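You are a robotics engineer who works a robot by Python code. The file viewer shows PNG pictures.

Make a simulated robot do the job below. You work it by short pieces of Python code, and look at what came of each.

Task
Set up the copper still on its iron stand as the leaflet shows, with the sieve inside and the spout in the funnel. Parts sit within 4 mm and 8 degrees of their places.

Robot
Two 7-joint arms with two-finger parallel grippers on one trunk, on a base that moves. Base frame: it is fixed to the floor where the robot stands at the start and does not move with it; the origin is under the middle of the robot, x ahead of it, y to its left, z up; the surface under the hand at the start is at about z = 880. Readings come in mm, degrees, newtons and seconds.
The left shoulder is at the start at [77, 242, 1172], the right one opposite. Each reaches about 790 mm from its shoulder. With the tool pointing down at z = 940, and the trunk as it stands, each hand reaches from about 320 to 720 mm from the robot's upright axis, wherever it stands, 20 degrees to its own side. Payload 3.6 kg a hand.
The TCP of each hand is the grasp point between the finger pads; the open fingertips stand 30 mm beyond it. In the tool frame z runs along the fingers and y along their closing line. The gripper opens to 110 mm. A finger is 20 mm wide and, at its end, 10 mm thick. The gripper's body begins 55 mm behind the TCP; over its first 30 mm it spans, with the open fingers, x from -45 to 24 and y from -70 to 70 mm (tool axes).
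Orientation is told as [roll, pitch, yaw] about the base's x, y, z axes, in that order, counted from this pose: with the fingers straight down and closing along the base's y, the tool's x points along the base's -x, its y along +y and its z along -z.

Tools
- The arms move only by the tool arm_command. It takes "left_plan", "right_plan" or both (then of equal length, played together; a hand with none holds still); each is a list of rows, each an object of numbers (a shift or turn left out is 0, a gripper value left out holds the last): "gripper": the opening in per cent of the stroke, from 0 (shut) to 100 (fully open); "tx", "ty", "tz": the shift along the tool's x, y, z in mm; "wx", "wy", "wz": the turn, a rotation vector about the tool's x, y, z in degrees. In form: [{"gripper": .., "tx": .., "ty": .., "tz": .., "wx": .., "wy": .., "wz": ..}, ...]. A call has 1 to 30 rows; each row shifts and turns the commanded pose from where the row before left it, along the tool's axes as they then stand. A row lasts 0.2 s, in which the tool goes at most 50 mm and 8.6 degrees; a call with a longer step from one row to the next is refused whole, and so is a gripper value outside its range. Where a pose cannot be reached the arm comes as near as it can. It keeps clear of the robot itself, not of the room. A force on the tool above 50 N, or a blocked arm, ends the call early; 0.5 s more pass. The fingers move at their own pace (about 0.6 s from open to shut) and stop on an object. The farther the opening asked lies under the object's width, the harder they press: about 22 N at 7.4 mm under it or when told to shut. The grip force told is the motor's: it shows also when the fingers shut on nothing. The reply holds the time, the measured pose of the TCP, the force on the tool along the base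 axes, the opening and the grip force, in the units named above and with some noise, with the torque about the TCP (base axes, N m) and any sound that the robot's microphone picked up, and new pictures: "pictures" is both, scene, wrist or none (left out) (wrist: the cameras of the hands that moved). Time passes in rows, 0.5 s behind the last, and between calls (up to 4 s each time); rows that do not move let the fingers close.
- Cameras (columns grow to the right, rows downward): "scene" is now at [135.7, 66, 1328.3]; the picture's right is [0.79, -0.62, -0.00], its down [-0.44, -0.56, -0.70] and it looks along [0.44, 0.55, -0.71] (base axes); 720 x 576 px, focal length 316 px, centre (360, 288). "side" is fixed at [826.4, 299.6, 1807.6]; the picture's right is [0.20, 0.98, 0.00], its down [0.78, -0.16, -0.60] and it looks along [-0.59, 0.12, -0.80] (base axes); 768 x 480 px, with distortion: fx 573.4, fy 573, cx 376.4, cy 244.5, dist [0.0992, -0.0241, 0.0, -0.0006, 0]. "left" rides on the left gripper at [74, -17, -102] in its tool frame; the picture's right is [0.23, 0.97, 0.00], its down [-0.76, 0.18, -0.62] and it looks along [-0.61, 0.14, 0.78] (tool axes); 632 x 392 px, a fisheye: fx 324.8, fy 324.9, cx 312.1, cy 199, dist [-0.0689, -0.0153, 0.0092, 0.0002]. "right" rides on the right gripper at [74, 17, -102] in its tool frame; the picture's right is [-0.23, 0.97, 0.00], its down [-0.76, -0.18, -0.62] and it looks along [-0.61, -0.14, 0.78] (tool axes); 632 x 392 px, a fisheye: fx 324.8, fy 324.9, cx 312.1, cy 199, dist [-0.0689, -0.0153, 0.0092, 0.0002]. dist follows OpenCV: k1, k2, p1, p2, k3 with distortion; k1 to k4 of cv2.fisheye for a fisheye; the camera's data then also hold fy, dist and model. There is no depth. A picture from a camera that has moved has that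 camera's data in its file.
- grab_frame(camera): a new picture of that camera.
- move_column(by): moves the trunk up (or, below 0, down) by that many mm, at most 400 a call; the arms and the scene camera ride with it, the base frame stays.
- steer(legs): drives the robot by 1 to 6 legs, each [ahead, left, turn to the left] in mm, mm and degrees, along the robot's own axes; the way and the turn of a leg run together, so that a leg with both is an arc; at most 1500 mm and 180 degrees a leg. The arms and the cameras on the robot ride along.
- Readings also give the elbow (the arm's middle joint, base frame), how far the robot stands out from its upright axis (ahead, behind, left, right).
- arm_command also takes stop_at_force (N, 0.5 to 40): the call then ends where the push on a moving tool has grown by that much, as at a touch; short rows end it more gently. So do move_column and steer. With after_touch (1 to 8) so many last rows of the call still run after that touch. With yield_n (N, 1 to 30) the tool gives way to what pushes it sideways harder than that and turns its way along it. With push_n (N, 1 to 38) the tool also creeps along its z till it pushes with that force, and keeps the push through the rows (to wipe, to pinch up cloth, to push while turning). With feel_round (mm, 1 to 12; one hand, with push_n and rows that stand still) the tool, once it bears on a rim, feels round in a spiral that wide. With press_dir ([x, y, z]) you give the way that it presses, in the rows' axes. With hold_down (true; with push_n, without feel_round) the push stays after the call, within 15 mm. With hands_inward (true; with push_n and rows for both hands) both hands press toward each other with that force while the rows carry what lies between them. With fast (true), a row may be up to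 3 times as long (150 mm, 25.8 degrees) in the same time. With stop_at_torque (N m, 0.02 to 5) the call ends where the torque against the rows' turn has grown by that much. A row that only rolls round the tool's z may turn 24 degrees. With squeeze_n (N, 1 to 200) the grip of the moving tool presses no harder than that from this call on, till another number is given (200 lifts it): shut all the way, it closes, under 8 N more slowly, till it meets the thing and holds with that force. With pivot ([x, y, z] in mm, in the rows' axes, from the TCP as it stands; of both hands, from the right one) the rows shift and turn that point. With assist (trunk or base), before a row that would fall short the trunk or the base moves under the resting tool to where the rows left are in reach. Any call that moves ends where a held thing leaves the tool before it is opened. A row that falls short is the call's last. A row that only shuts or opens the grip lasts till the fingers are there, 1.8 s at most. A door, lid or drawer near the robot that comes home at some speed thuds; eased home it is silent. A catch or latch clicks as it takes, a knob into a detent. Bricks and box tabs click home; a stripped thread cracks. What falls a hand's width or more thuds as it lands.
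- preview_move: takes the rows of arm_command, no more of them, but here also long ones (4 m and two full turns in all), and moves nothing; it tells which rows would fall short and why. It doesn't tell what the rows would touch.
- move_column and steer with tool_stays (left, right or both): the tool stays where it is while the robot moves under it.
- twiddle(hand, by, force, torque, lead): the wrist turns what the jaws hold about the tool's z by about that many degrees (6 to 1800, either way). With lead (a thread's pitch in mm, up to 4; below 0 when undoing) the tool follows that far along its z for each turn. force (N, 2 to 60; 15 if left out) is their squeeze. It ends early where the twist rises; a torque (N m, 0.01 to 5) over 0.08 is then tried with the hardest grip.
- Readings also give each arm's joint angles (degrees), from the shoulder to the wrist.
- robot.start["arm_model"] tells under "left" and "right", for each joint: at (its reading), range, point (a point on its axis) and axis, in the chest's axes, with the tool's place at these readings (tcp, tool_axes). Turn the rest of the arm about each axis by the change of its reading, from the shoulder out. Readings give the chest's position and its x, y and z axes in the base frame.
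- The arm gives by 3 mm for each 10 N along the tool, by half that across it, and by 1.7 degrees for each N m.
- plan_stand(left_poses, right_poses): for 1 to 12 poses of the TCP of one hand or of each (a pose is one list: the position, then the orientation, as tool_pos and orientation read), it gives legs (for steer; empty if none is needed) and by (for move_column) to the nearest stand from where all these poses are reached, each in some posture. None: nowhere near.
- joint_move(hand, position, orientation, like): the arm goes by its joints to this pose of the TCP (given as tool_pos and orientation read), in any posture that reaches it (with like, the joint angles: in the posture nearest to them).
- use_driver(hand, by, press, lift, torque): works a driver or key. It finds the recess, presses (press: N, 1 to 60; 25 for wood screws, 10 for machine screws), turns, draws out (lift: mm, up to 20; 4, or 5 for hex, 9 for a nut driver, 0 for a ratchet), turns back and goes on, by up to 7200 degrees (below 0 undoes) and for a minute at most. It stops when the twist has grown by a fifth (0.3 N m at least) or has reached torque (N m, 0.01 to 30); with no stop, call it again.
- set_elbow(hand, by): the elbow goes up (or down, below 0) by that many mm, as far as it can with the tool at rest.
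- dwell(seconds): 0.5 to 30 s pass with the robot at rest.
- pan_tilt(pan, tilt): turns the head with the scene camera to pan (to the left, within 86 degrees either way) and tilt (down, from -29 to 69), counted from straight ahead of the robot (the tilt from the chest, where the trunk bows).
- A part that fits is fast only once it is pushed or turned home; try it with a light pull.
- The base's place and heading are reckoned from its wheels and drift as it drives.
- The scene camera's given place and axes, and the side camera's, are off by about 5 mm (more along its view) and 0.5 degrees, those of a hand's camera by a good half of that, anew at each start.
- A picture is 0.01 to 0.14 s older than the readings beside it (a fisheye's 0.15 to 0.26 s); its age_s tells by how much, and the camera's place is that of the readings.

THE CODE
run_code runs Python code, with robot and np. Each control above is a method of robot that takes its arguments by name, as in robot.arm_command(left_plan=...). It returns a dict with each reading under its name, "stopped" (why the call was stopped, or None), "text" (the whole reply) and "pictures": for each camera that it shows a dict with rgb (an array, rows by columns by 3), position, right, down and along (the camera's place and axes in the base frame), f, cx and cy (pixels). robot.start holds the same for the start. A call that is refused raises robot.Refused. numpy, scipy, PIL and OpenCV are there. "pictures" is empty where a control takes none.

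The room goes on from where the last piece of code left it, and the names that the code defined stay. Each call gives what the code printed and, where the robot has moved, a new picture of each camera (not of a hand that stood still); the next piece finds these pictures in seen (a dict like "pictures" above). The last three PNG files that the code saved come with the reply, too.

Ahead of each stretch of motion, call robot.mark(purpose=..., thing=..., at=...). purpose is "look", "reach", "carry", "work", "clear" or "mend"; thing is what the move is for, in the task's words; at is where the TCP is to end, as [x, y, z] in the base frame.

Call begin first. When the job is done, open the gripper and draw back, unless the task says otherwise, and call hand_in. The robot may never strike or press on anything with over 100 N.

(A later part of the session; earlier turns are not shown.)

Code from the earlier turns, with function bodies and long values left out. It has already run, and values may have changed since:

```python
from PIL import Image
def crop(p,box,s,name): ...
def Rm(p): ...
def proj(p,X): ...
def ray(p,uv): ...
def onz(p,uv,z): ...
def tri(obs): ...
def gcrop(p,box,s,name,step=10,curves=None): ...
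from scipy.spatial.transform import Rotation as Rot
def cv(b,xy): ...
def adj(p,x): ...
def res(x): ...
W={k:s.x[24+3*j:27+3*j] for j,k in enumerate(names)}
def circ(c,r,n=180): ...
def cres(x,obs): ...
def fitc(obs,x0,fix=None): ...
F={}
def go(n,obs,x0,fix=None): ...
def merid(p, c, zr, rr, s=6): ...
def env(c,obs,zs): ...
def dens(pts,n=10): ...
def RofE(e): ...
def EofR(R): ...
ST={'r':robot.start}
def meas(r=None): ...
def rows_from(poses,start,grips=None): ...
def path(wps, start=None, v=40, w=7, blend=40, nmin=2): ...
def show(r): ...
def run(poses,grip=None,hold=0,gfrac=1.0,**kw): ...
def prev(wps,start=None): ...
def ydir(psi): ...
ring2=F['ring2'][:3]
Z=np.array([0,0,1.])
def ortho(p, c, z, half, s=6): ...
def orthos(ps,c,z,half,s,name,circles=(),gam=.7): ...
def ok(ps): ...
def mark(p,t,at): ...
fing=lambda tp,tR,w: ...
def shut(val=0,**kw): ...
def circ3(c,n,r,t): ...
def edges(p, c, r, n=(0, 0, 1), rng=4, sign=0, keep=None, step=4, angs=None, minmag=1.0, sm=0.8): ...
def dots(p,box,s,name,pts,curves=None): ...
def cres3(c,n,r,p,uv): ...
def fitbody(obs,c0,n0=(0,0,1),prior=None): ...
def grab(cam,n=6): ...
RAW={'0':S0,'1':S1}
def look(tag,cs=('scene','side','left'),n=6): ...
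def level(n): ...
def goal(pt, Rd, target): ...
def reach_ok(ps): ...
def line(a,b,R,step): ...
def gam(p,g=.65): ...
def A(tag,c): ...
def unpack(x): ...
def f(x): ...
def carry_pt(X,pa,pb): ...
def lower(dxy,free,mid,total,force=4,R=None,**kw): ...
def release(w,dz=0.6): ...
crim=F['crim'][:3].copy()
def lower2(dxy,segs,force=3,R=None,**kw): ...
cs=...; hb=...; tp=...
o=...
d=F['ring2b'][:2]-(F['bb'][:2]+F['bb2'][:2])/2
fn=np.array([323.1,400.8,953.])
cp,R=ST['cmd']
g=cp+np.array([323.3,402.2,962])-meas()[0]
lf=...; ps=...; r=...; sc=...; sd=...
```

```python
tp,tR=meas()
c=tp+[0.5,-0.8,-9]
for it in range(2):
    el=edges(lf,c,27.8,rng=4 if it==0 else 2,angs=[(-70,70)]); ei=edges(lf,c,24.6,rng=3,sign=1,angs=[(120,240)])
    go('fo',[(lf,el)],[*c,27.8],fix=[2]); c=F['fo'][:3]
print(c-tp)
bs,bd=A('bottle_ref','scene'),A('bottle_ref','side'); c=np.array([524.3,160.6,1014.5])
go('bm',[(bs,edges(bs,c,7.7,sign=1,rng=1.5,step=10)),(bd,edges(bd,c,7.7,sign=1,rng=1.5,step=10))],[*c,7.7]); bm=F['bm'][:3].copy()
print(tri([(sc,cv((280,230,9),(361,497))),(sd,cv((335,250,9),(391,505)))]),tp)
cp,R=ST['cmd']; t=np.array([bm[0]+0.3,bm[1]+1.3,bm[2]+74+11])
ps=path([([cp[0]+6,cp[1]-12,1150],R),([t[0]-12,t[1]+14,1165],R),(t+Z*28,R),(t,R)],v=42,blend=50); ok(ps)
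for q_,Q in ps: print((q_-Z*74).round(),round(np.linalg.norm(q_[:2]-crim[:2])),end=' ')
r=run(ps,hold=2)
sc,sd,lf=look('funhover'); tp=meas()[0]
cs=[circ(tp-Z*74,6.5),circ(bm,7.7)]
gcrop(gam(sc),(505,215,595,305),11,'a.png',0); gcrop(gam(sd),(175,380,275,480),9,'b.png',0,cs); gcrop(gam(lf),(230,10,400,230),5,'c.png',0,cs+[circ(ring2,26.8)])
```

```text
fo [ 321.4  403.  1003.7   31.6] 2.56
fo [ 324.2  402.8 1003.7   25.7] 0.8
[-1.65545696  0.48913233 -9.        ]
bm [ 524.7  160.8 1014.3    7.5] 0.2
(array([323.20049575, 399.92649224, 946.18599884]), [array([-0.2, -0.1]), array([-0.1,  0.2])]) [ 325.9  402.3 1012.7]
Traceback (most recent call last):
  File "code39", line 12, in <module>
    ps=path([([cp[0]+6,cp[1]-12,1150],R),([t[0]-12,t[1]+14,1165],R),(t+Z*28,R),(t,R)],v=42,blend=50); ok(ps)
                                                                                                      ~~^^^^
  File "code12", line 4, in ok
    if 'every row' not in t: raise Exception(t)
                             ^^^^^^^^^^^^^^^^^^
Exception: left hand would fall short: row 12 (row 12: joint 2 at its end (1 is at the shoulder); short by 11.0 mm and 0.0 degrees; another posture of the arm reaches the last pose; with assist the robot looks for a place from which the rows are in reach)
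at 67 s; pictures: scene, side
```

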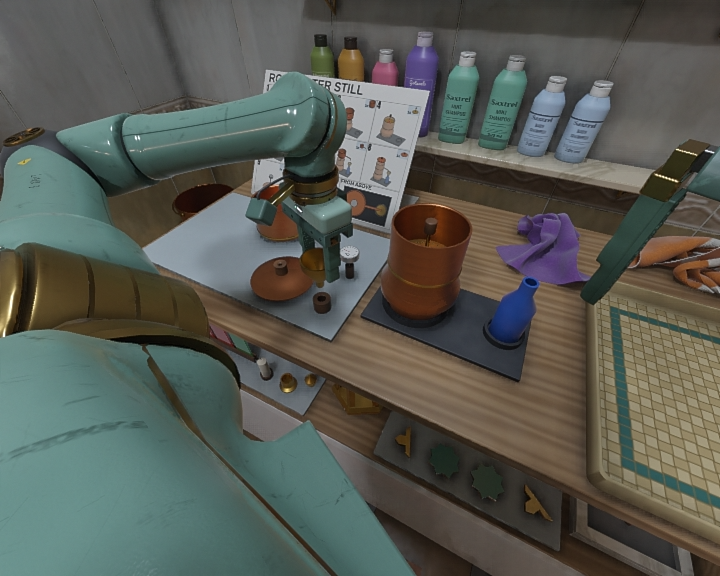

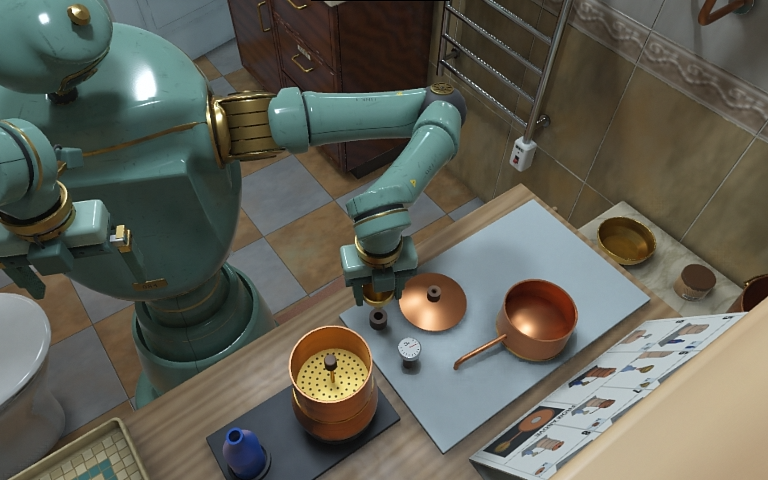

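```python
t=np.array([bm[0]+0.8,bm[1]+1.3,bm[2]+68+13]); good=None
for zm,ze in [(1152,1138),(1148,1128),(1143,1120)]:
    ps=path([([cp[0]+6,cp[1]-12,1125],R),([410,272,zm],R),([t[0]-10,t[1]+10,ze],R),(t,R)],v=40,blend=45)
    a,tx=reach_ok(ps+[(t-Z*20,R),(t-Z*40,R)]); print(tx)
    if a: good=ps; break
if good:
    for q_,Q in ps: print((q_-Z*68).round(),round(np.linalg.norm(q_[:2]-crim[:2])),end=' ')
    r=run(ps,hold=2)
    sc,sd,lf=look('funhover'); tp=meas()[0]
    cs=[circ(tp-Z*68,6.5),circ(bm,7.6)]
    gcrop(gam(sc),(505,215,595,305),11,'a.png',0); gcrop(gam(sd),(175,380,275,480),9,'b.png',0); gcrop(gam(lf),(230,10,400,230),5,'c.png',0)
```

```text
left hand would fall short: row 15 (row 15: joint 1, 2 at its end (1 is at the shoulder); short by 17.0 mm and 0.0 degrees; another posture of the arm reaches the last pose; with assist the robot looks for a place from which the rows are in reach)
left hand would fall short: row 14 (row 14: joint 1, 2 at its end (1 is at the shoulder); short by 19.0 mm and 0.0 degrees; another posture of the arm reaches the last pose; with assist the robot looks for a place from which the rows are in reach)
left hand would fall short: row 14 (row 14: joint 1, 2 at its end (1 is at the shoulder); short by 19.0 mm and 0.0 degrees; another posture of the arm reaches the last pose; with assist the robot looks for a place from which the rows are in reach)
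at 67 s; pictures: scene, side
```

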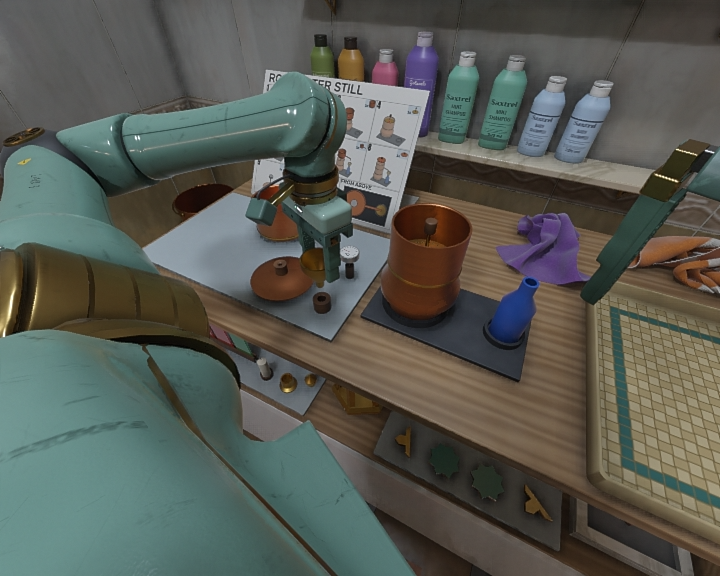

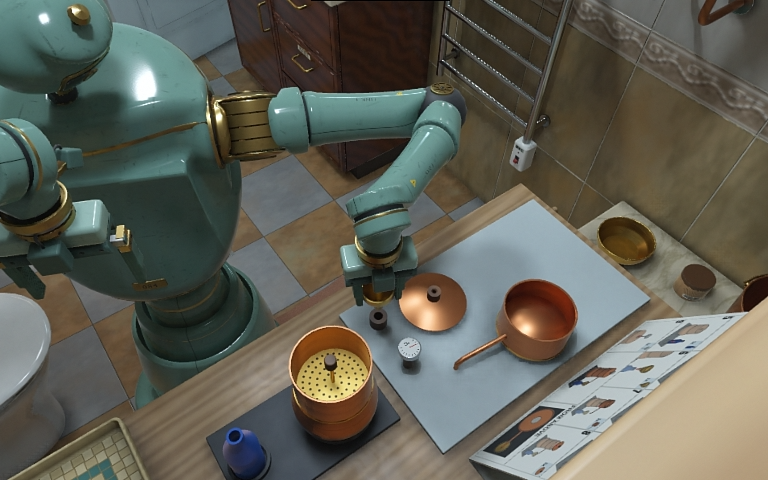

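```python
AM=robot.start['arm_model']['left']; qa=np.array(AM['at']); rg=np.array(AM['range']); PT=np.array(AM['point']); AX=np.array(AM['axis'])
def rod(a,t):
    K=np.array([[0,-a[2],a[1]],[a[2],0,-a[0]],[-a[1],a[0],0]]); return np.eye(3)+np.sin(t)*K+(1-np.cos(t))*K@K
AX=AX/np.linalg.norm(AX,axis=1)[:,None]
def fk(q,cpos,cax):
    Rr=np.eye(3); tt=np.zeros(3); el=None
    for i in range(7):
        if i==3: el=Rr@PT[3]+tt
        Ri=rod(AX[i],np.radians(q[i]-qa[i])); tt=tt+Rr@(PT[i]-Ri@PT[i]); Rr=Rr@Ri
    Cc=np.array(cax).T
    return Cc@(Rr@np.array(AM['tcp'])+tt)+cpos, Cc@Rr@np.array(AM['tool_axes']).T, Cc@el+cpos
r=ST['r']; print(fk(r['left_joint angles'],np.array(r['chest position']),r['chest axes'])[0],r['left_tool_pos'],r['chest position'],r['chest axes'],r['trunk travel left (down, up)'])
from scipy.optimize import minimize
def margin(p,e,cpos,cax,seeds):
    Rt=RofE(e); best=(-99,None)
    def eq(x):
        a,b,_=fk(x[:7]*50,cpos,cax); return np.r_[(a-p)/300,Rot.from_matrix(b@Rt.T).as_rotvec()]
    for s0 in seeds:
        s=minimize(lambda x:-x[7],np.r_[s0,0]/50,constraints=[{'type':'eq','fun':eq},{'type':'ineq','fun':lambda x:np.r_[x[:7]-rg[:,0]/50-x[7],rg[:,1]/50-x[:7]-x[7]]}],method='SLSQP',options={'maxiter':60})
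        if np.abs(eq(s.x)).max()<1e-3 and s.x[7]*50>best[0]: best=(s.x[7]*50,s.x[:7]*50)
    return best
need={'fun_hi':([520,165,1140],0),'fun_in':([525,162,1055],0),'head_pick':([408,606,970],16),'head_hi':([488,251,1180],23),'lid_pick':([303,506,945],0),'lid_hi':([465,304,1220],0),'th_hi':([465,304,1270],0)}
for dz,pitch in [(0,9.1),(80,9.1),(80,0),(130,9.1),(130,0),(180,0)]:
    pr=np.radians(pitch); cax=[[np.cos(pr),0,-np.sin(pr)],[0,1,0],[np.sin(pr),0,np.cos(pr)]]; cpos=np.array([360*np.sin(pr),0,1174.5+dz])
    print(dz,pitch)
    for k,(p_,y_) in need.items():
        m,q_=margin(np.array(p_,float),[0,0,y_],cpos,cax,[r['left_joint angles'],[-30,131,37,108,142,-86,65]])
        print('   ',k,round(m,1),None if q_ is None else q_.round())
print(robot.plan_stand(left_poses=[list(p_)+[0,0,y_] for p_,y_ in need.values()])['text'])
```

```text
[ 325.4387134   402.54669648 1012.76625478] [325.9, 402.3, 1012.7] [58.5, 1.0, 1171.8] [[0.9869, 0.0, -0.1615], [0.0, 1.0, -0.0002], [0.1615, 0.0002, 0.9869]] [-285.0, 478.0]
0 9.1
    fun_hi -0.9 [ -61.  148.   90.   87.  151. -126.  101.]
    fun_in 0.2 [ -66.  147.   82.   91.  138. -109.   92.]
    head_pick 37.3 [-29.  96.  29.  81. 127. -99.  41.]
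    head_hi 4.9 [ -43.  136.   73.   93.  159. -122.  112.]
    lid_pick 23.8 [ -37.   68.   51.  120.  122. -125.   56.]
    lid_hi -2.8 [ -28.  132.   59.   92.  167. -124.   81.]
    th_hi -12.2 [ -23.  138.   56.   83.  176. -131.   81.]
80 9.1
    fun_hi 1.1 [ -65.  146.   81.   93.  139. -109.   93.]
    fun_in -1.0 [-67. 148.  69.  93. 128. -91.  84.]
    head_pick 54.8 [  23.   74.  -12.   79.  109. -109.   43.]
    head_hi 14.6 [ -51.  132.   72.  101.  146. -110.  109.]
    lid_pick 27.9 [ -34.   65.   35.  116.  104. -108.   45.]
    lid_hi 11.3 [ -39.  126.   63.  102.  153. -115.   81.]
    th_hi 2.5 [ -32.  130.   60.   96.  161. -121.   81.]
80 0
    fun_hi -6.8 [ -73.  154.   75.   75.  140. -106.   80.]
    fun_in -9.5 [-75. 156.  63.  75. 135. -88.  71.]
    head_pick 5.2 [-61. 125.   6.  63. 159. -61.   9.]
    head_hi 5.9 [ -60.  141.   65.   85.  147. -105.   97.]
    lid_pick 37.4 [ -14.   63.   14.  107.  105. -119.   49.]
    lid_hi 12.5 [ -54.  134.   64.   87.  152. -114.   73.]
    th_hi 5.1 [ -56.  135.   75.   81.  159. -130.   82.]
130 9.1
    fun_hi 0.7 [-65. 146.  73.  94. 132. -98.  87.]
    fun_in -3.1 [-69. 150.  62.  92. 123. -81.  81.]
    head_pick 61.5 [  22.   69.  -14.   75.  103. -103.   38.]
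    head_hi 14.4 [-52. 133.  63. 104. 138. -98. 103.]
    lid_pick 32.5 [ -20.   54.   25.  112.   95. -113.   41.]
    lid_hi 20.0 [ -46.  123.   65.  106.  144. -109.   80.]
    th_hi 11.3 [ -39.  126.   63.  102.  153. -115.   81.]
130 0
    fun_hi -7.5 [-73. 154.  67.  77. 137. -94.  75.]
    fun_in -11.9 [-78. 159.  56.  74. 133. -78.  67.]
    head_pick -5.8 [-72. 130.   4.  59. 170. -54.  -0.]
    head_hi 5.2 [-61. 142.  57.  88. 142. -93.  91.]
    lid_pick 42.0 [-11.  80. -12. 102.  99. -84.  39.]
    lid_hi 13.1 [ -53.  134.   54.   91.  146. -100.   66.]
    th_hi 12.5 [ -54.  134.   64.   87.  152. -114.   73.]
180 0
    fun_hi -9.3 [-75. 156.  60.  77. 134. -84.  70.]
    fun_in -15.1 [-81. 162.  50.  71. 132. -69.  62.]
    head_pick 48.7 [ 41.  60. -44.  51.  99. -91.  27.]
    head_hi 3.4 [-63. 144.  50.  89. 137. -82.  87.]
    lid_pick 48.2 [  6.  78. -36.  96.  94. -74.  35.]
    lid_hi 11.9 [-54. 135.  47.  94. 140. -88.  62.]
    th_hi 13.1 [ -53.  134.   54.   91.  146. -100.   66.]
legs: []
by: 0.0
at 67 s; pictures: scene, side
```

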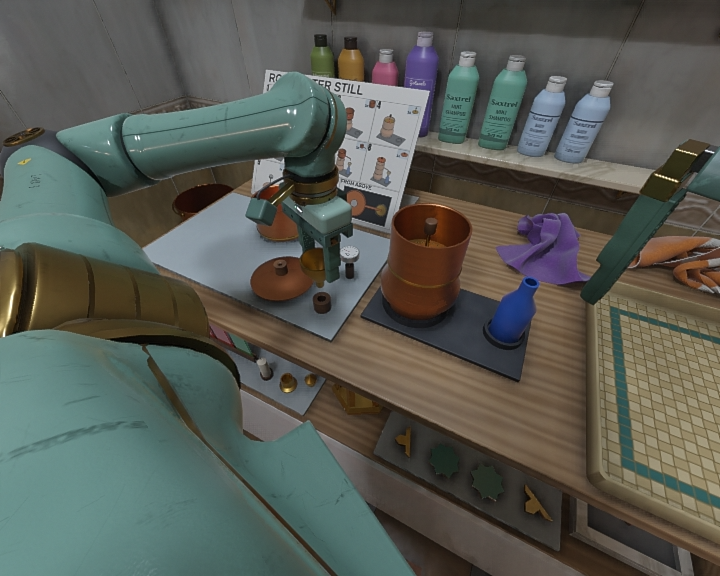

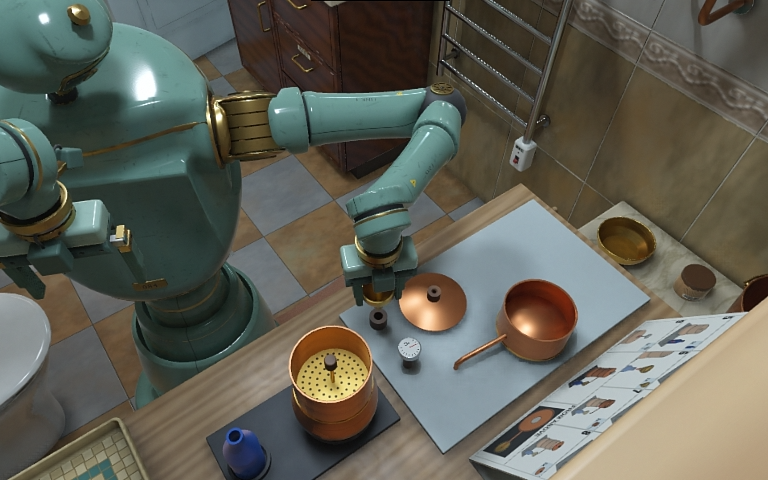

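```python
cands={}
for name,wp,v in [('a',[([cp[0]+6,cp[1]-12,1125],R),([430,290,1152],R),([t[0]-4,t[1]+16,1135],R),(t,R)],36),
                  ('b',[([cp[0]+10,cp[1]-8,1130],R),([470,310,1155],R),([t[0],t[1]+40,1130],R),(t,R)],36),
                  ('c',[([cp[0]+6,cp[1]-12,1125],R),([410,272,1148],R),([t[0]-25,t[1]+20,1120],R),(t,R)],30)]:
    ps=path(wp,v=v,blend=45); cands[name]=ps
    for d in ([0,0,0],[2,-2,0]):
        d=np.array(d,float); ex=[(t+d-Z*k,R) for k in (4,9,16,24,32,40)]
        print(name,len(ps),d,reach_ok(ps+ex)[1][:150])
r=ST['r']
for turn in (0,-6,-10,-15):
  for dz,pitch in [(0,9.2),(130,9.2),(130,0)]:
    pr=np.radians(pitch); Rz=Rot.from_euler('z',turn,degrees=True).as_matrix()
    cax=np.array([[np.cos(pr),0,-np.sin(pr)],[0,1,0],[np.sin(pr),0,np.cos(pr)]])@Rz.T; cpos=Rz@np.array([360*np.sin(pr),0,1173+dz])
    print(turn,dz,pitch,{k:round(margin(np.array(p_,float),[0,0,y_],cpos,cax,[[-30,131,37,108,142,-86,65]])[0],1) for k,(p_,y_) in {**need,'hover':(t,0)}.items() if 'pick' not in k})
```

```text
a 15 [0. 0. 0.] every row is in reach
a 15 [ 2. -2.  0.] left hand would fall short: row 16 (row 16: joint 1, 2 at its end (1 is at the shoulder); short by 6.0 mm and 0.0 degrees; another posture of the arm 
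b 15 [0. 0. 0.] left hand would fall short: row 16 (row 16: joint 1, 2 at its end (1 is at the shoulder); short by 4.0 mm and 0.0 degrees; another posture of the arm 
b 15 [ 2. -2.  0.] left hand would fall short: row 16 (row 16: joint 1, 2 at its end (1 is at the shoulder); short by 6.0 mm and 0.0 degrees; another posture of the arm 
c 17 [0. 0. 0.] left hand would fall short: row 17 (row 17: joint 1, 2 at its end (1 is at the shoulder); short by 5.0 mm and 0.0 degrees; another posture of the arm 
c 17 [ 2. -2.  0.] left hand would fall short: row 17 (row 17: joint 1, 2 at its end (1 is at the shoulder); short by 5.0 mm and 0.0 degrees; another posture of the arm 
0 0 9.2 {'fun_hi': np.float64(-0.9), 'fun_in': np.float64(0.3), 'head_hi': np.float64(4.6), 'lid_hi': np.float64(-3.1), 'th_hi': np.float64(-12.5), 'hover': np.float64(-0.4)}
0 130 9.2 {'fun_hi': np.float64(0.8), 'fun_in': np.float64(-3.0), 'head_hi': np.float64(14.5), 'lid_hi': np.float64(19.7), 'th_hi': np.float64(11.0), 'hover': np.float64(-1.3)}
0 130 0 {'fun_hi': np.float64(-7.5), 'fun_in': np.float64(-11.8), 'head_hi': np.float64(5.2), 'lid_hi': np.float64(13.1), 'th_hi': np.float64(12.3), 'hover': np.float64(-9.9)}
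-6 0 9.2 {'fun_hi': np.float64(8.7), 'fun_in': np.float64(8.9), 'head_hi': np.float64(3.8), 'lid_hi': np.float64(-4.0), 'th_hi': np.float64(-13.4), 'hover': np.float64(8.8)}
-6 130 9.2 {'fun_hi': np.float64(8.8), 'fun_in': np.float64(4.1), 'head_hi': np.float64(23.0), 'lid_hi': np.float64(19.3), 'th_hi': np.float64(10.3), 'hover': np.float64(6.3)}
-6 130 0 {'fun_hi': np.float64(-0.1), 'fun_in': np.float64(-5.3), 'head_hi': np.float64(12.8), 'lid_hi': np.float64(19.5), 'th_hi': np.float64(12.5), 'hover': np.float64(-2.9)}
-10 0 9.2 {'fun_hi': np.float64(11.4), 'fun_in': np.float64(14.4), 'head_hi': np.float64(3.2), 'lid_hi': np.float64(-4.7), 'th_hi': np.float64(-14.0), 'hover': np.float64(14.6)}
-10 130 9.2 {'fun_hi': np.float64(14.1), 'fun_in': np.float64(8.9), 'head_hi': np.float64(26.6), 'lid_hi': np.float64(19.1), 'th_hi': np.float64(9.9), 'hover': np.float64(11.3)}
-10 130 0 {'fun_hi': np.float64(4.6), 'fun_in': np.float64(-1.0), 'head_hi': np.float64(18.1), 'lid_hi': np.float64(20.4), 'th_hi': np.float64(12.0), 'hover': np.float64(1.6)}
-15 0 9.2 {'fun_hi': np.float64(10.8), 'fun_in': np.float64(21.5), 'head_hi': np.float64(2.5), 'lid_hi': np.float64(-5.4), 'th_hi': np.float64(-14.8), 'hover': np.float64(18.8)}
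-15 130 9.2 {'fun_hi': np.float64(21.1), 'fun_in': np.float64(15.0), 'head_hi': np.float64(26.1), 'lid_hi': np.float64(18.9), 'th_hi': np.float64(9.4), 'hover': np.float64(17.9)}
-15 130 0 {'fun_hi': np.float64(10.6), 'fun_in': np.float64(4.3), 'head_hi': np.float64(25.4), 'lid_hi': np.float64(20.2), 'th_hi': np.float64(11.5), 'hover': np.float64(7.3)}
at 67 s; pictures: scene, side
```

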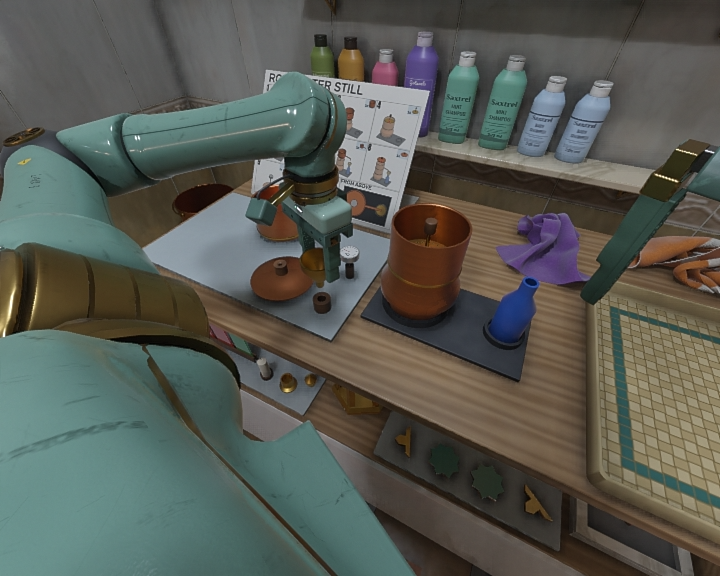

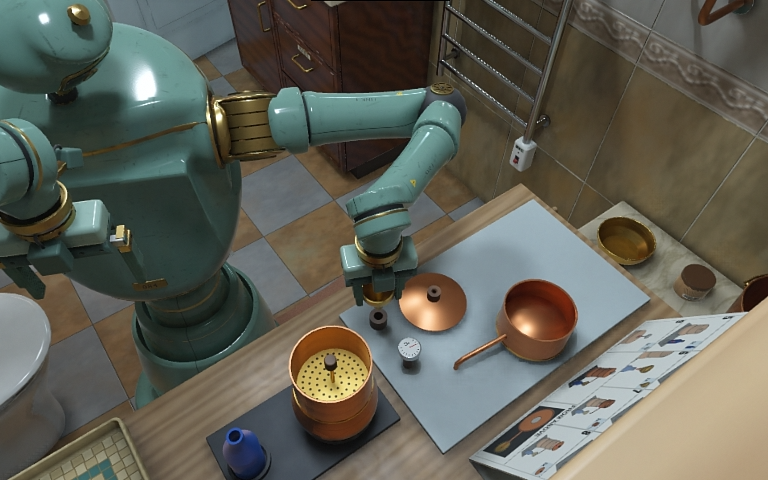

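```python
ps=path([([cp[0]+3,cp[1]-6,1100],R),([cp[0]+25,cp[1]-30,1152],R)],v=40); ok(ps); r=run(ps)
r=robot.steer(legs=[[0,0,-8]]); ST['r']=r; show(r); print(r['robot x, y, heading'],r['chest position'])
ST['cmd']=meas()
sc,sd,lf=look('turned')
cs=[circ(F[k],F[k][3]) for k in ['head','lid','dial','bm','crim','ring2']]+[[W[k]] for k in ['A','B','C','D','M1','M2']]
gcrop(sc,(170,130,560,400),3.5,'a.png',0,cs); gcrop(lf,(0,0,632,392),2.4,'b.png',0,cs)
```

```text
t 68.9 stop None | pos [348.7, 370.9, 1153.2] [-0.1, 0.0, 0.3] | F [-0.1, 0.4, -0.2] M [0.02, -0.03, 0.02] | grip 54.3 12.9 | q [-4.5, 106.1, 40.4, 120.8, 163.9, -129.2, 88.4] elbow [125.0, 533.7, 1265.0]
    {"left joints allow a turn about the tool's z of": [260.0, -130.0]}
    aim [ 351.1  371.2 1152. ] [ 0.  0. -0.]
t 70.0 stop None | pos [397.8, 319.8, 1152.5] [-0.2, 0.0, -7.6] | F [1.1, 0.3, -0.5] M [-0.02, 0.02, 0.02] | grip 54.3 13.1 | q [-4.6, 106.0, 40.5, 120.9, 163.9, -129.2, 88.4] elbow [198.0, 517.2, 1263.7]
[-1.6, 0.9, -7.6] [58.0, -7.9, 1171.7]
at 70 s; pictures: scene, right, left, side, a.png, b.png
```

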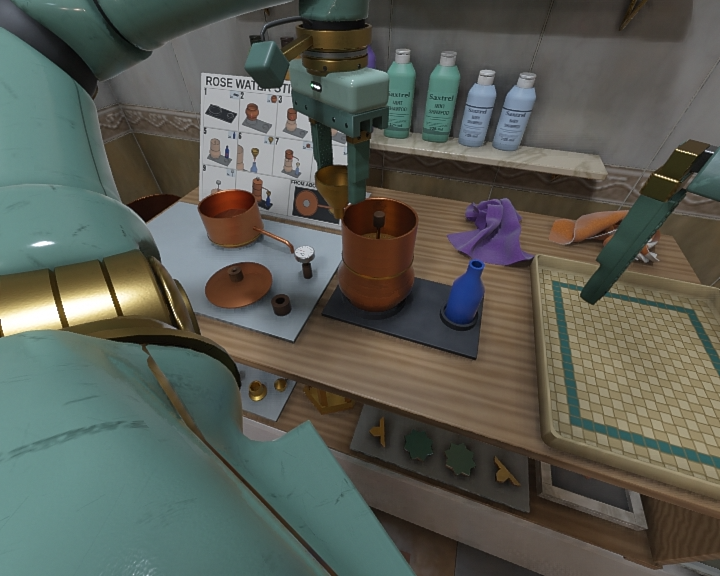

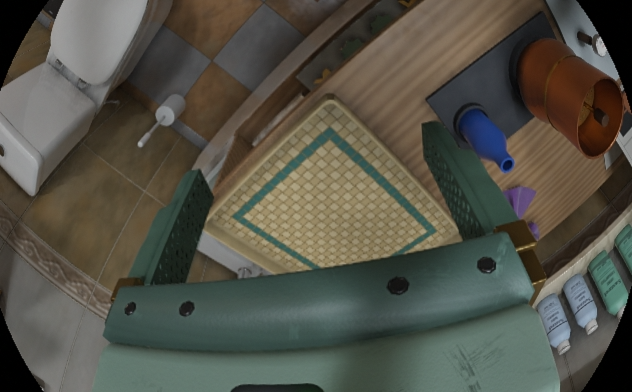

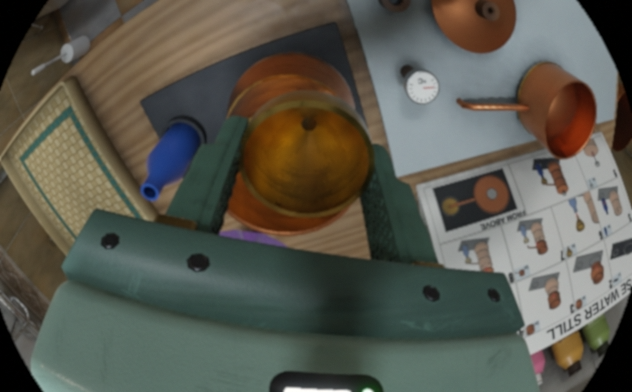

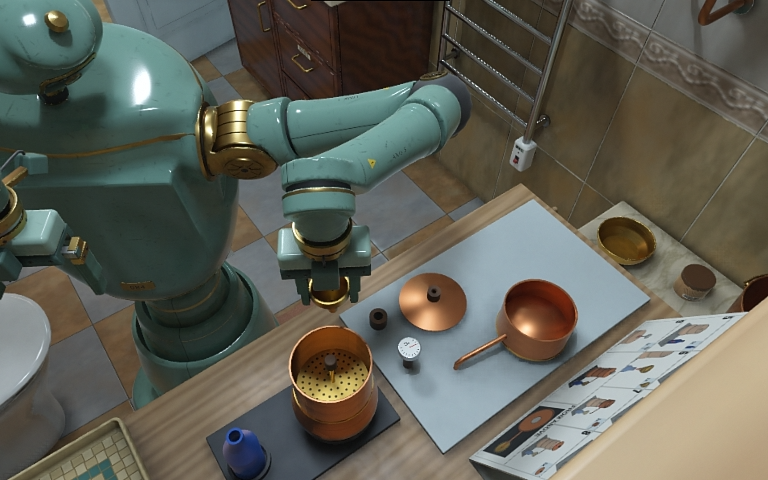

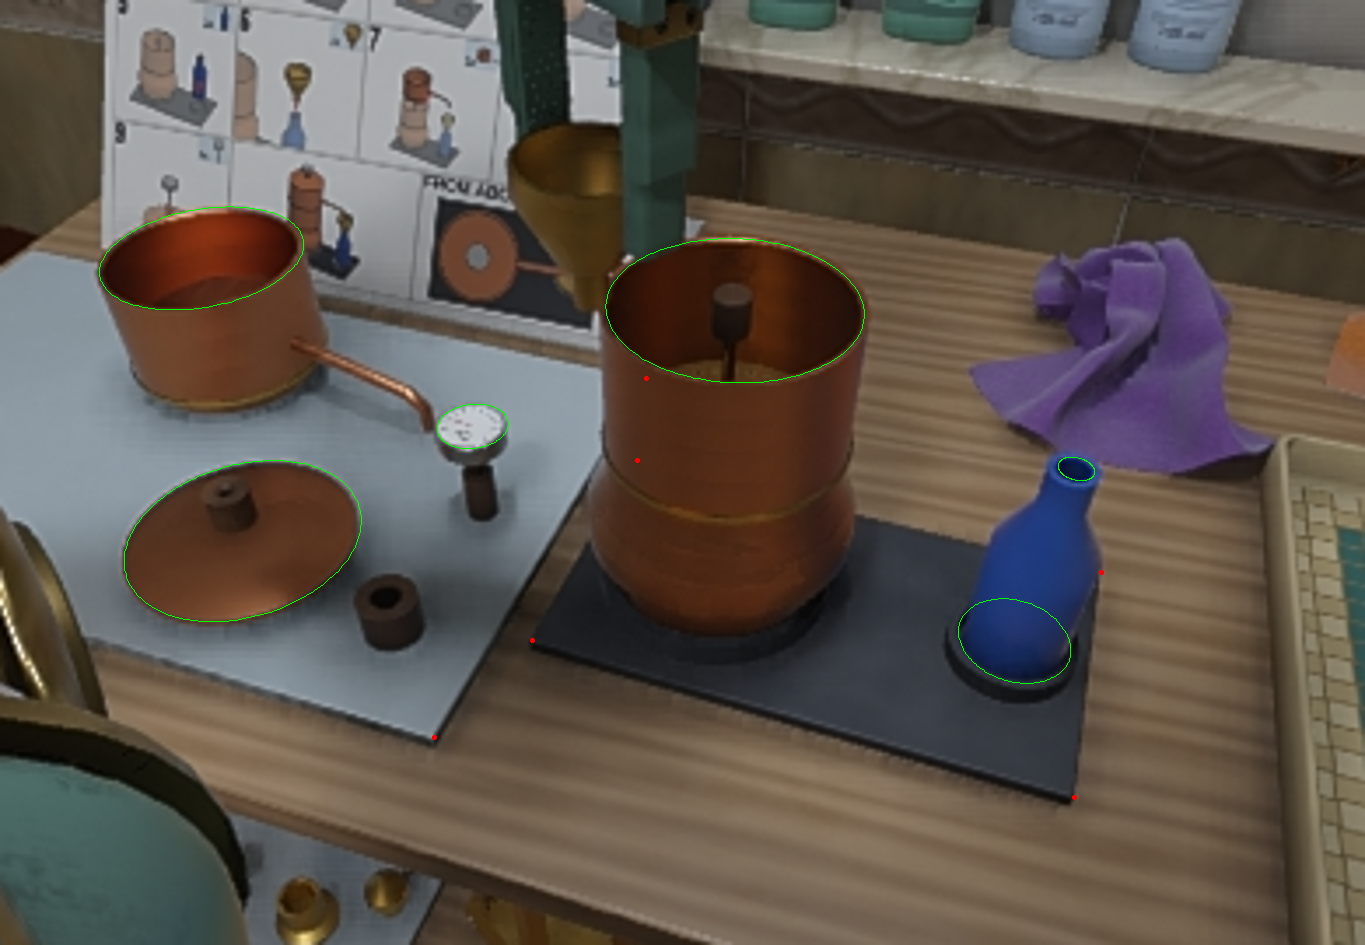

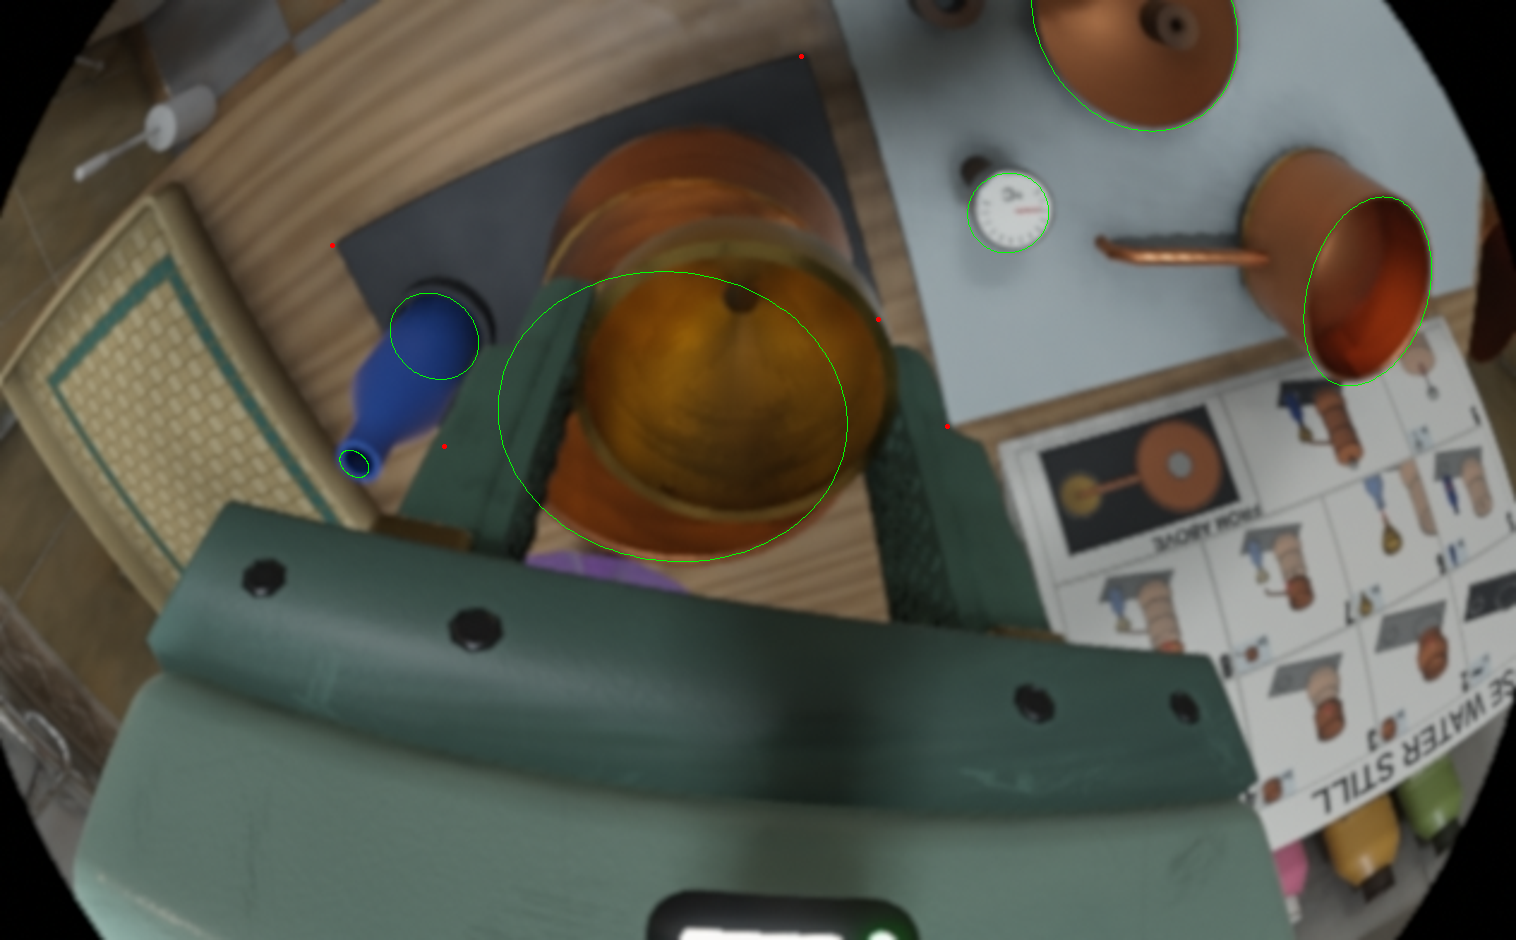

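```python
cp=ST['cmd'][0]; R=RofE([0,0,-7.6])
ps=path([([t[0]-14,t[1]+16,1150],R),(t+Z*14,R),(t,R)],v=38,blend=40); ok(ps+[(t-Z*k,R) for k in (10,20,30,40)])
for q_,Q in ps: print((q_-Z*68).round(),round(np.linalg.norm(q_[:2]-crim[:2])),end=' ')
r=run(ps,hold=2)
sc,sd,lf,rt=look('funhover',('scene','side','left','right'),8); tp=meas()[0]
def around(p,X,h,s,name,cs=None,g=.65):
    u,v=proj(p,X)[0]; b=(int(u-h),int(v-h),int(u-h)+2*h,int(v-h)+2*h); gcrop(gam(p,g),b,s,name,0,cs); print(name,(b[0],b[1],s)); return (b[0],b[1],s)
def join(names,out):
    ims=[Image.open(n) for n in names]; W_=sum(i.width for i in ims); im=Image.new('RGB',(W_,max(i.height for i in ims))); x=0
    for i in ims: im.paste(i,(x,0)); x+=i.width
    im.save(out)
Bs=around(sc,tp-Z*48,40,12,'a.png'); Bd=around(sd,tp-Z*48,36,10,'t1.png'); Br=around(rt,tp-Z*48,36,10,'t2.png'); join(['t1.png','t2.png'],'b.png')
Bl=around(lf,tp-Z*35,105,5,'c.png'); Image.open('a.png').save('a.png')
```

```text
[ 405.  311. 1084.] 61 [ 420.  292. 1084.] 47 [ 442.  265. 1084.] 45 [ 464.  238. 1083.] 66 [ 486.  210. 1083.] 96 [ 507.  184. 1077.] 127 [ 520.  168. 1056.] 147 [ 525.  162. 1037.] 153 [ 525.  162. 1027.] 154 t 72.3 stop None | pos [525.3, 162.8, 1096.4] [-0.1, 0.0, -7.6] | F [0.7, 0.4, -0.5] M [0.01, -0.02, -0.02] | grip 54.3 12.6 | q [-42.8, 139.0, 58.3, 98.5, 147.2, -98.4, 78.1] elbow [339.5, 384.0, 1314.9]
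    {'left_mean force': [-0.08, 0.09, -0.19], 'right_mean force': [0.21, 0.03, -0.08], "left joints allow a turn about the tool's z of": [270.0, -100.0]}
    aim [ 525.5  162.1 1095.3] [ 0.   0.  -7.6]
a.png (442, 204, 12)
t1.png (194, 391, 10)
t2.png (485, 147, 10)
c.png (204, 35, 5)
at 72 s; pictures: scene, left, side, b.png, c.png, a.png
```

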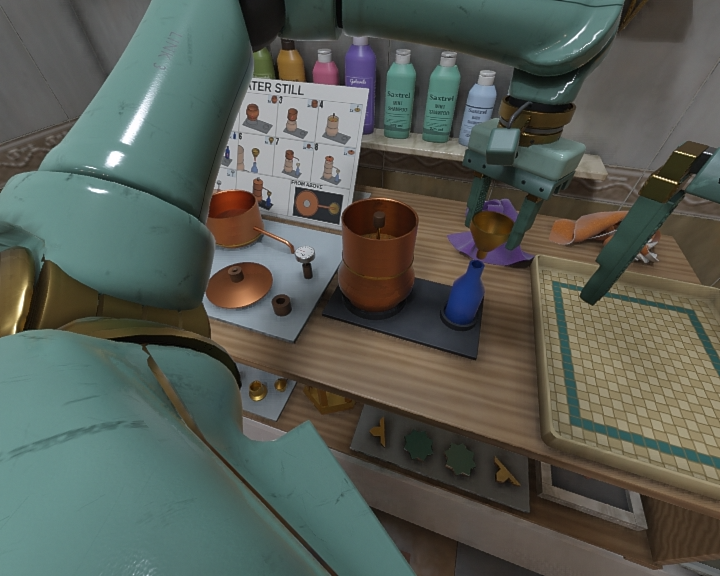

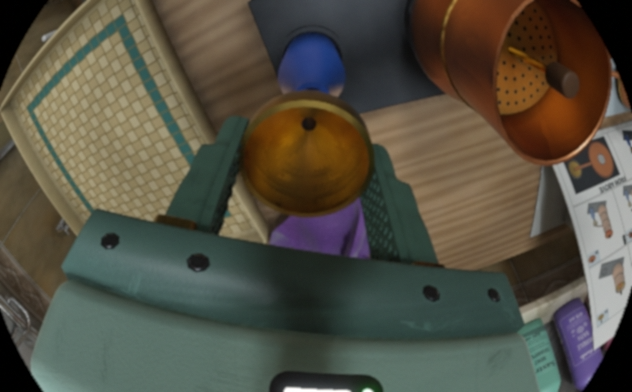

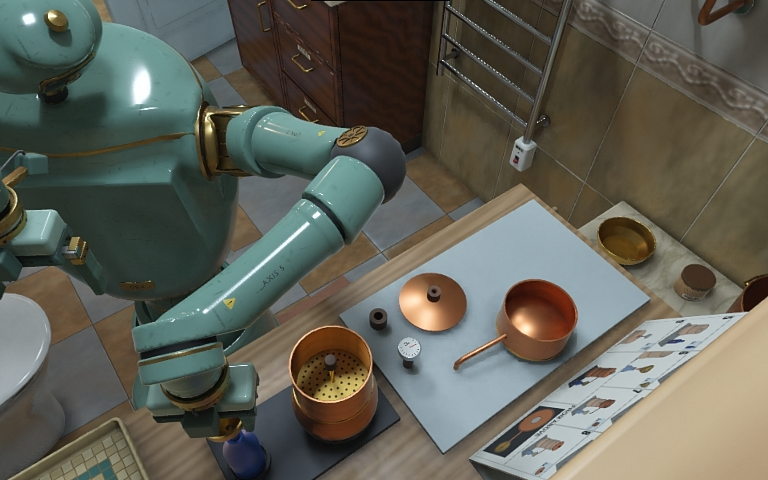

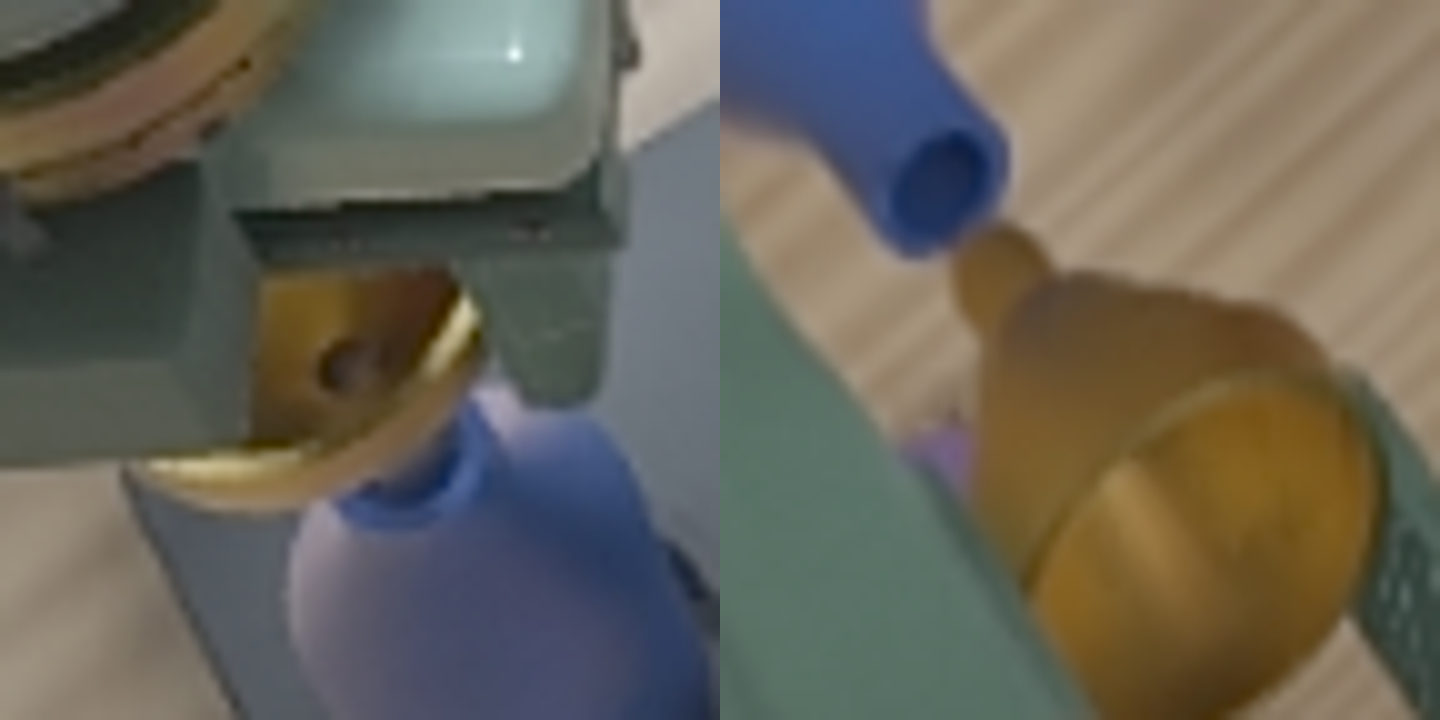

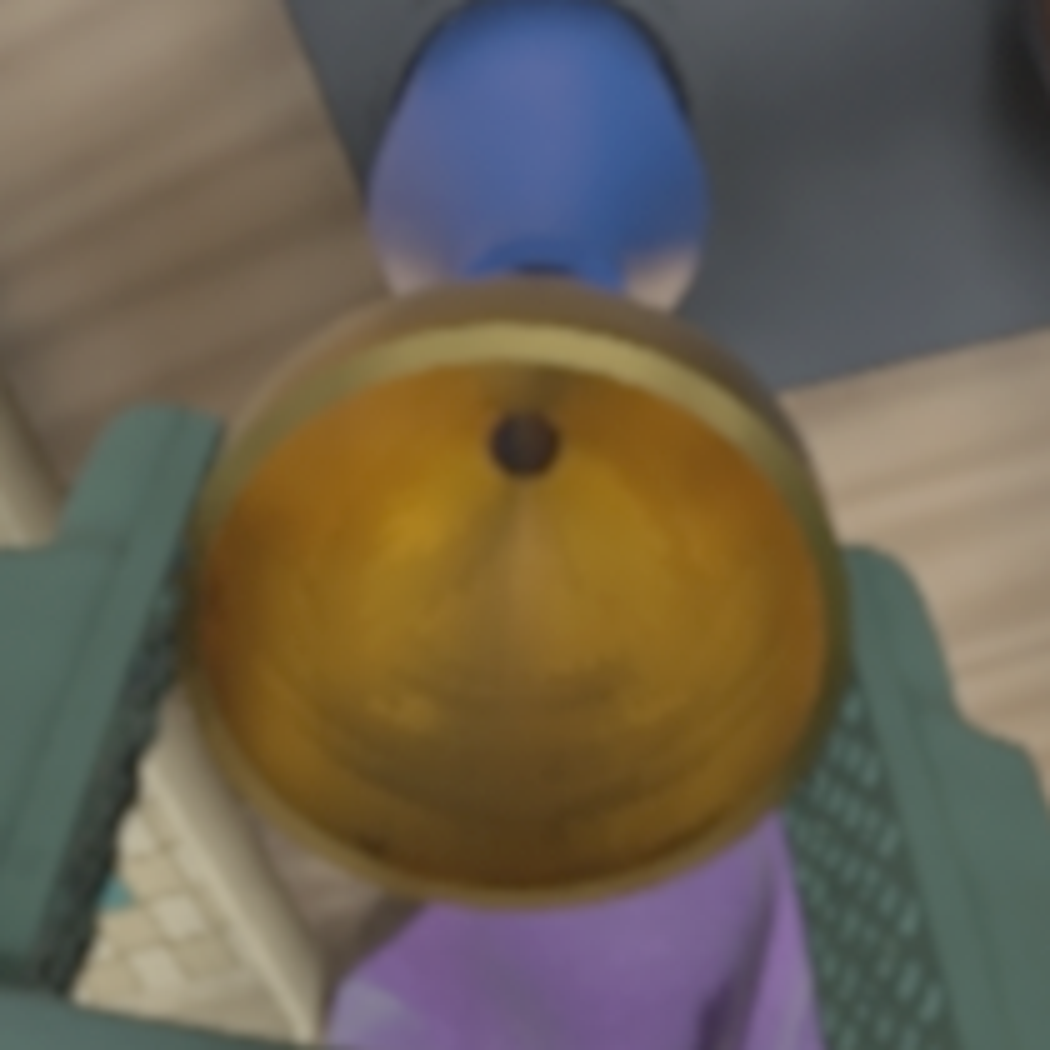

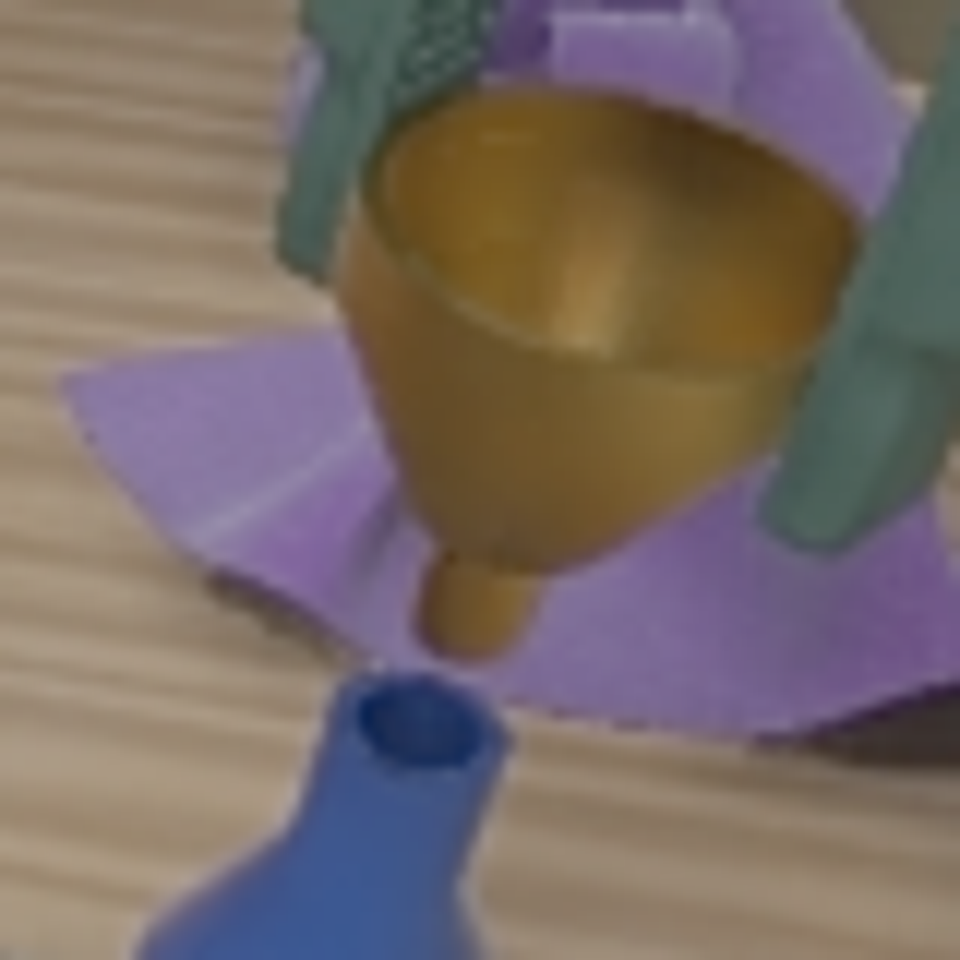

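```python
def pin(p,X,uv):
    # shift the camera sideways so that the known point X falls on pixel uv
    d=ray(p,uv)[0]; v=np.array(X)-p['position']; q=dict(p); q['position']=p['position']+(v-d*(v@d)); print('  pin shift',(v-d*(v@d)).round(1)); return q
def pinc(p,X,r_,uv,**kw):
    q=pin(p,X,uv); e_=edges(q,X,r_,step=10,**kw); x,_=fitc([(q,e_)],[*X,r_],fix=[2]); q['position']=q['position']+(X-x[:3]); print('  refine',(X-x[:3]).round(2),round(x[3],1)); return q
scq=pinc(sc,bm,7.6,cv(Bs,(419,722)),sign=1,rng=1.2); rtq=pinc(rt,bm,7.6,cv(Br,(220,182)),sign=1,rng=1.2)
o=[(scq,cv(Bs,[(414,620),(428,648),(470,664),(505,654),(522,632)])),(rtq,cv(Br,[(230,262),(245,238),(283,221),(308,230),(232,288)])),(sd,cv(Bd,[(385,488),(410,488),(440,467),(455,435)]))]
go('stem',o,[*(tp-Z*66),6.3])
# funnel's axis from the hand camera
ro=cv(Bl,[(520,321),(400,338),(280,410),(650,342),(770,430),(430,905),(530,913),(650,890),(770,815),(220,760),(320,865)])
go('fr',[(lf,ro)],[*(tp-Z*9),27.6],fix=[3])
rs=cv(Bs,[(470,92),(560,84),(680,108),(790,160),(850,212),(420,283),(520,345),(650,378)]); 
go('fr_sc',[(scq,rs),(rtq,cv(Br,[(310,580),(380,455),(470,385),(560,368),(640,420),(662,520),(620,640)]))],[*(tp-Z*9),27.6],fix=[3])
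print('throat',tri([(sd,cv(Bd,(352,370))),(lf,cv(Bl,(524,443)))]))
go('m_l',[(lf,cv(Bl,[(545,234),(500,247),(472,270),(600,255),(622,285)]))],[*bm,11.1],fix=[2,3])
print('mouth',bm,'tcp',tp)
```

```text
pin shift [ 0.3 -0.5  0.2]
  refine [-0.27  0.49  0.  ] 8.6
  pin shift [2.  0.8 2.2]
  refine [-0.79 -0.27  0.  ] 7.9
stem [ 528.1  161.7 1027.5    6.9] 0.46
fr [ 520.2  161.3 1090.7   27.6] 0.92
fr_sc [ 528.   160.8 1085.6   27.6] 0.73
throat (array([ 523.95893312,  160.99391944, 1045.16072364]), [array([ 0.8, -0.3]), array([-2.1,  0.3])])
m_l [ 521.6  163.7 1014.3   11.1] 0.46
mouth [ 524.65112218  160.81697868 1014.25844786] tcp [ 525.3  162.8 1096.4]
at 72 s; pictures: none, as the robot has not moved
```

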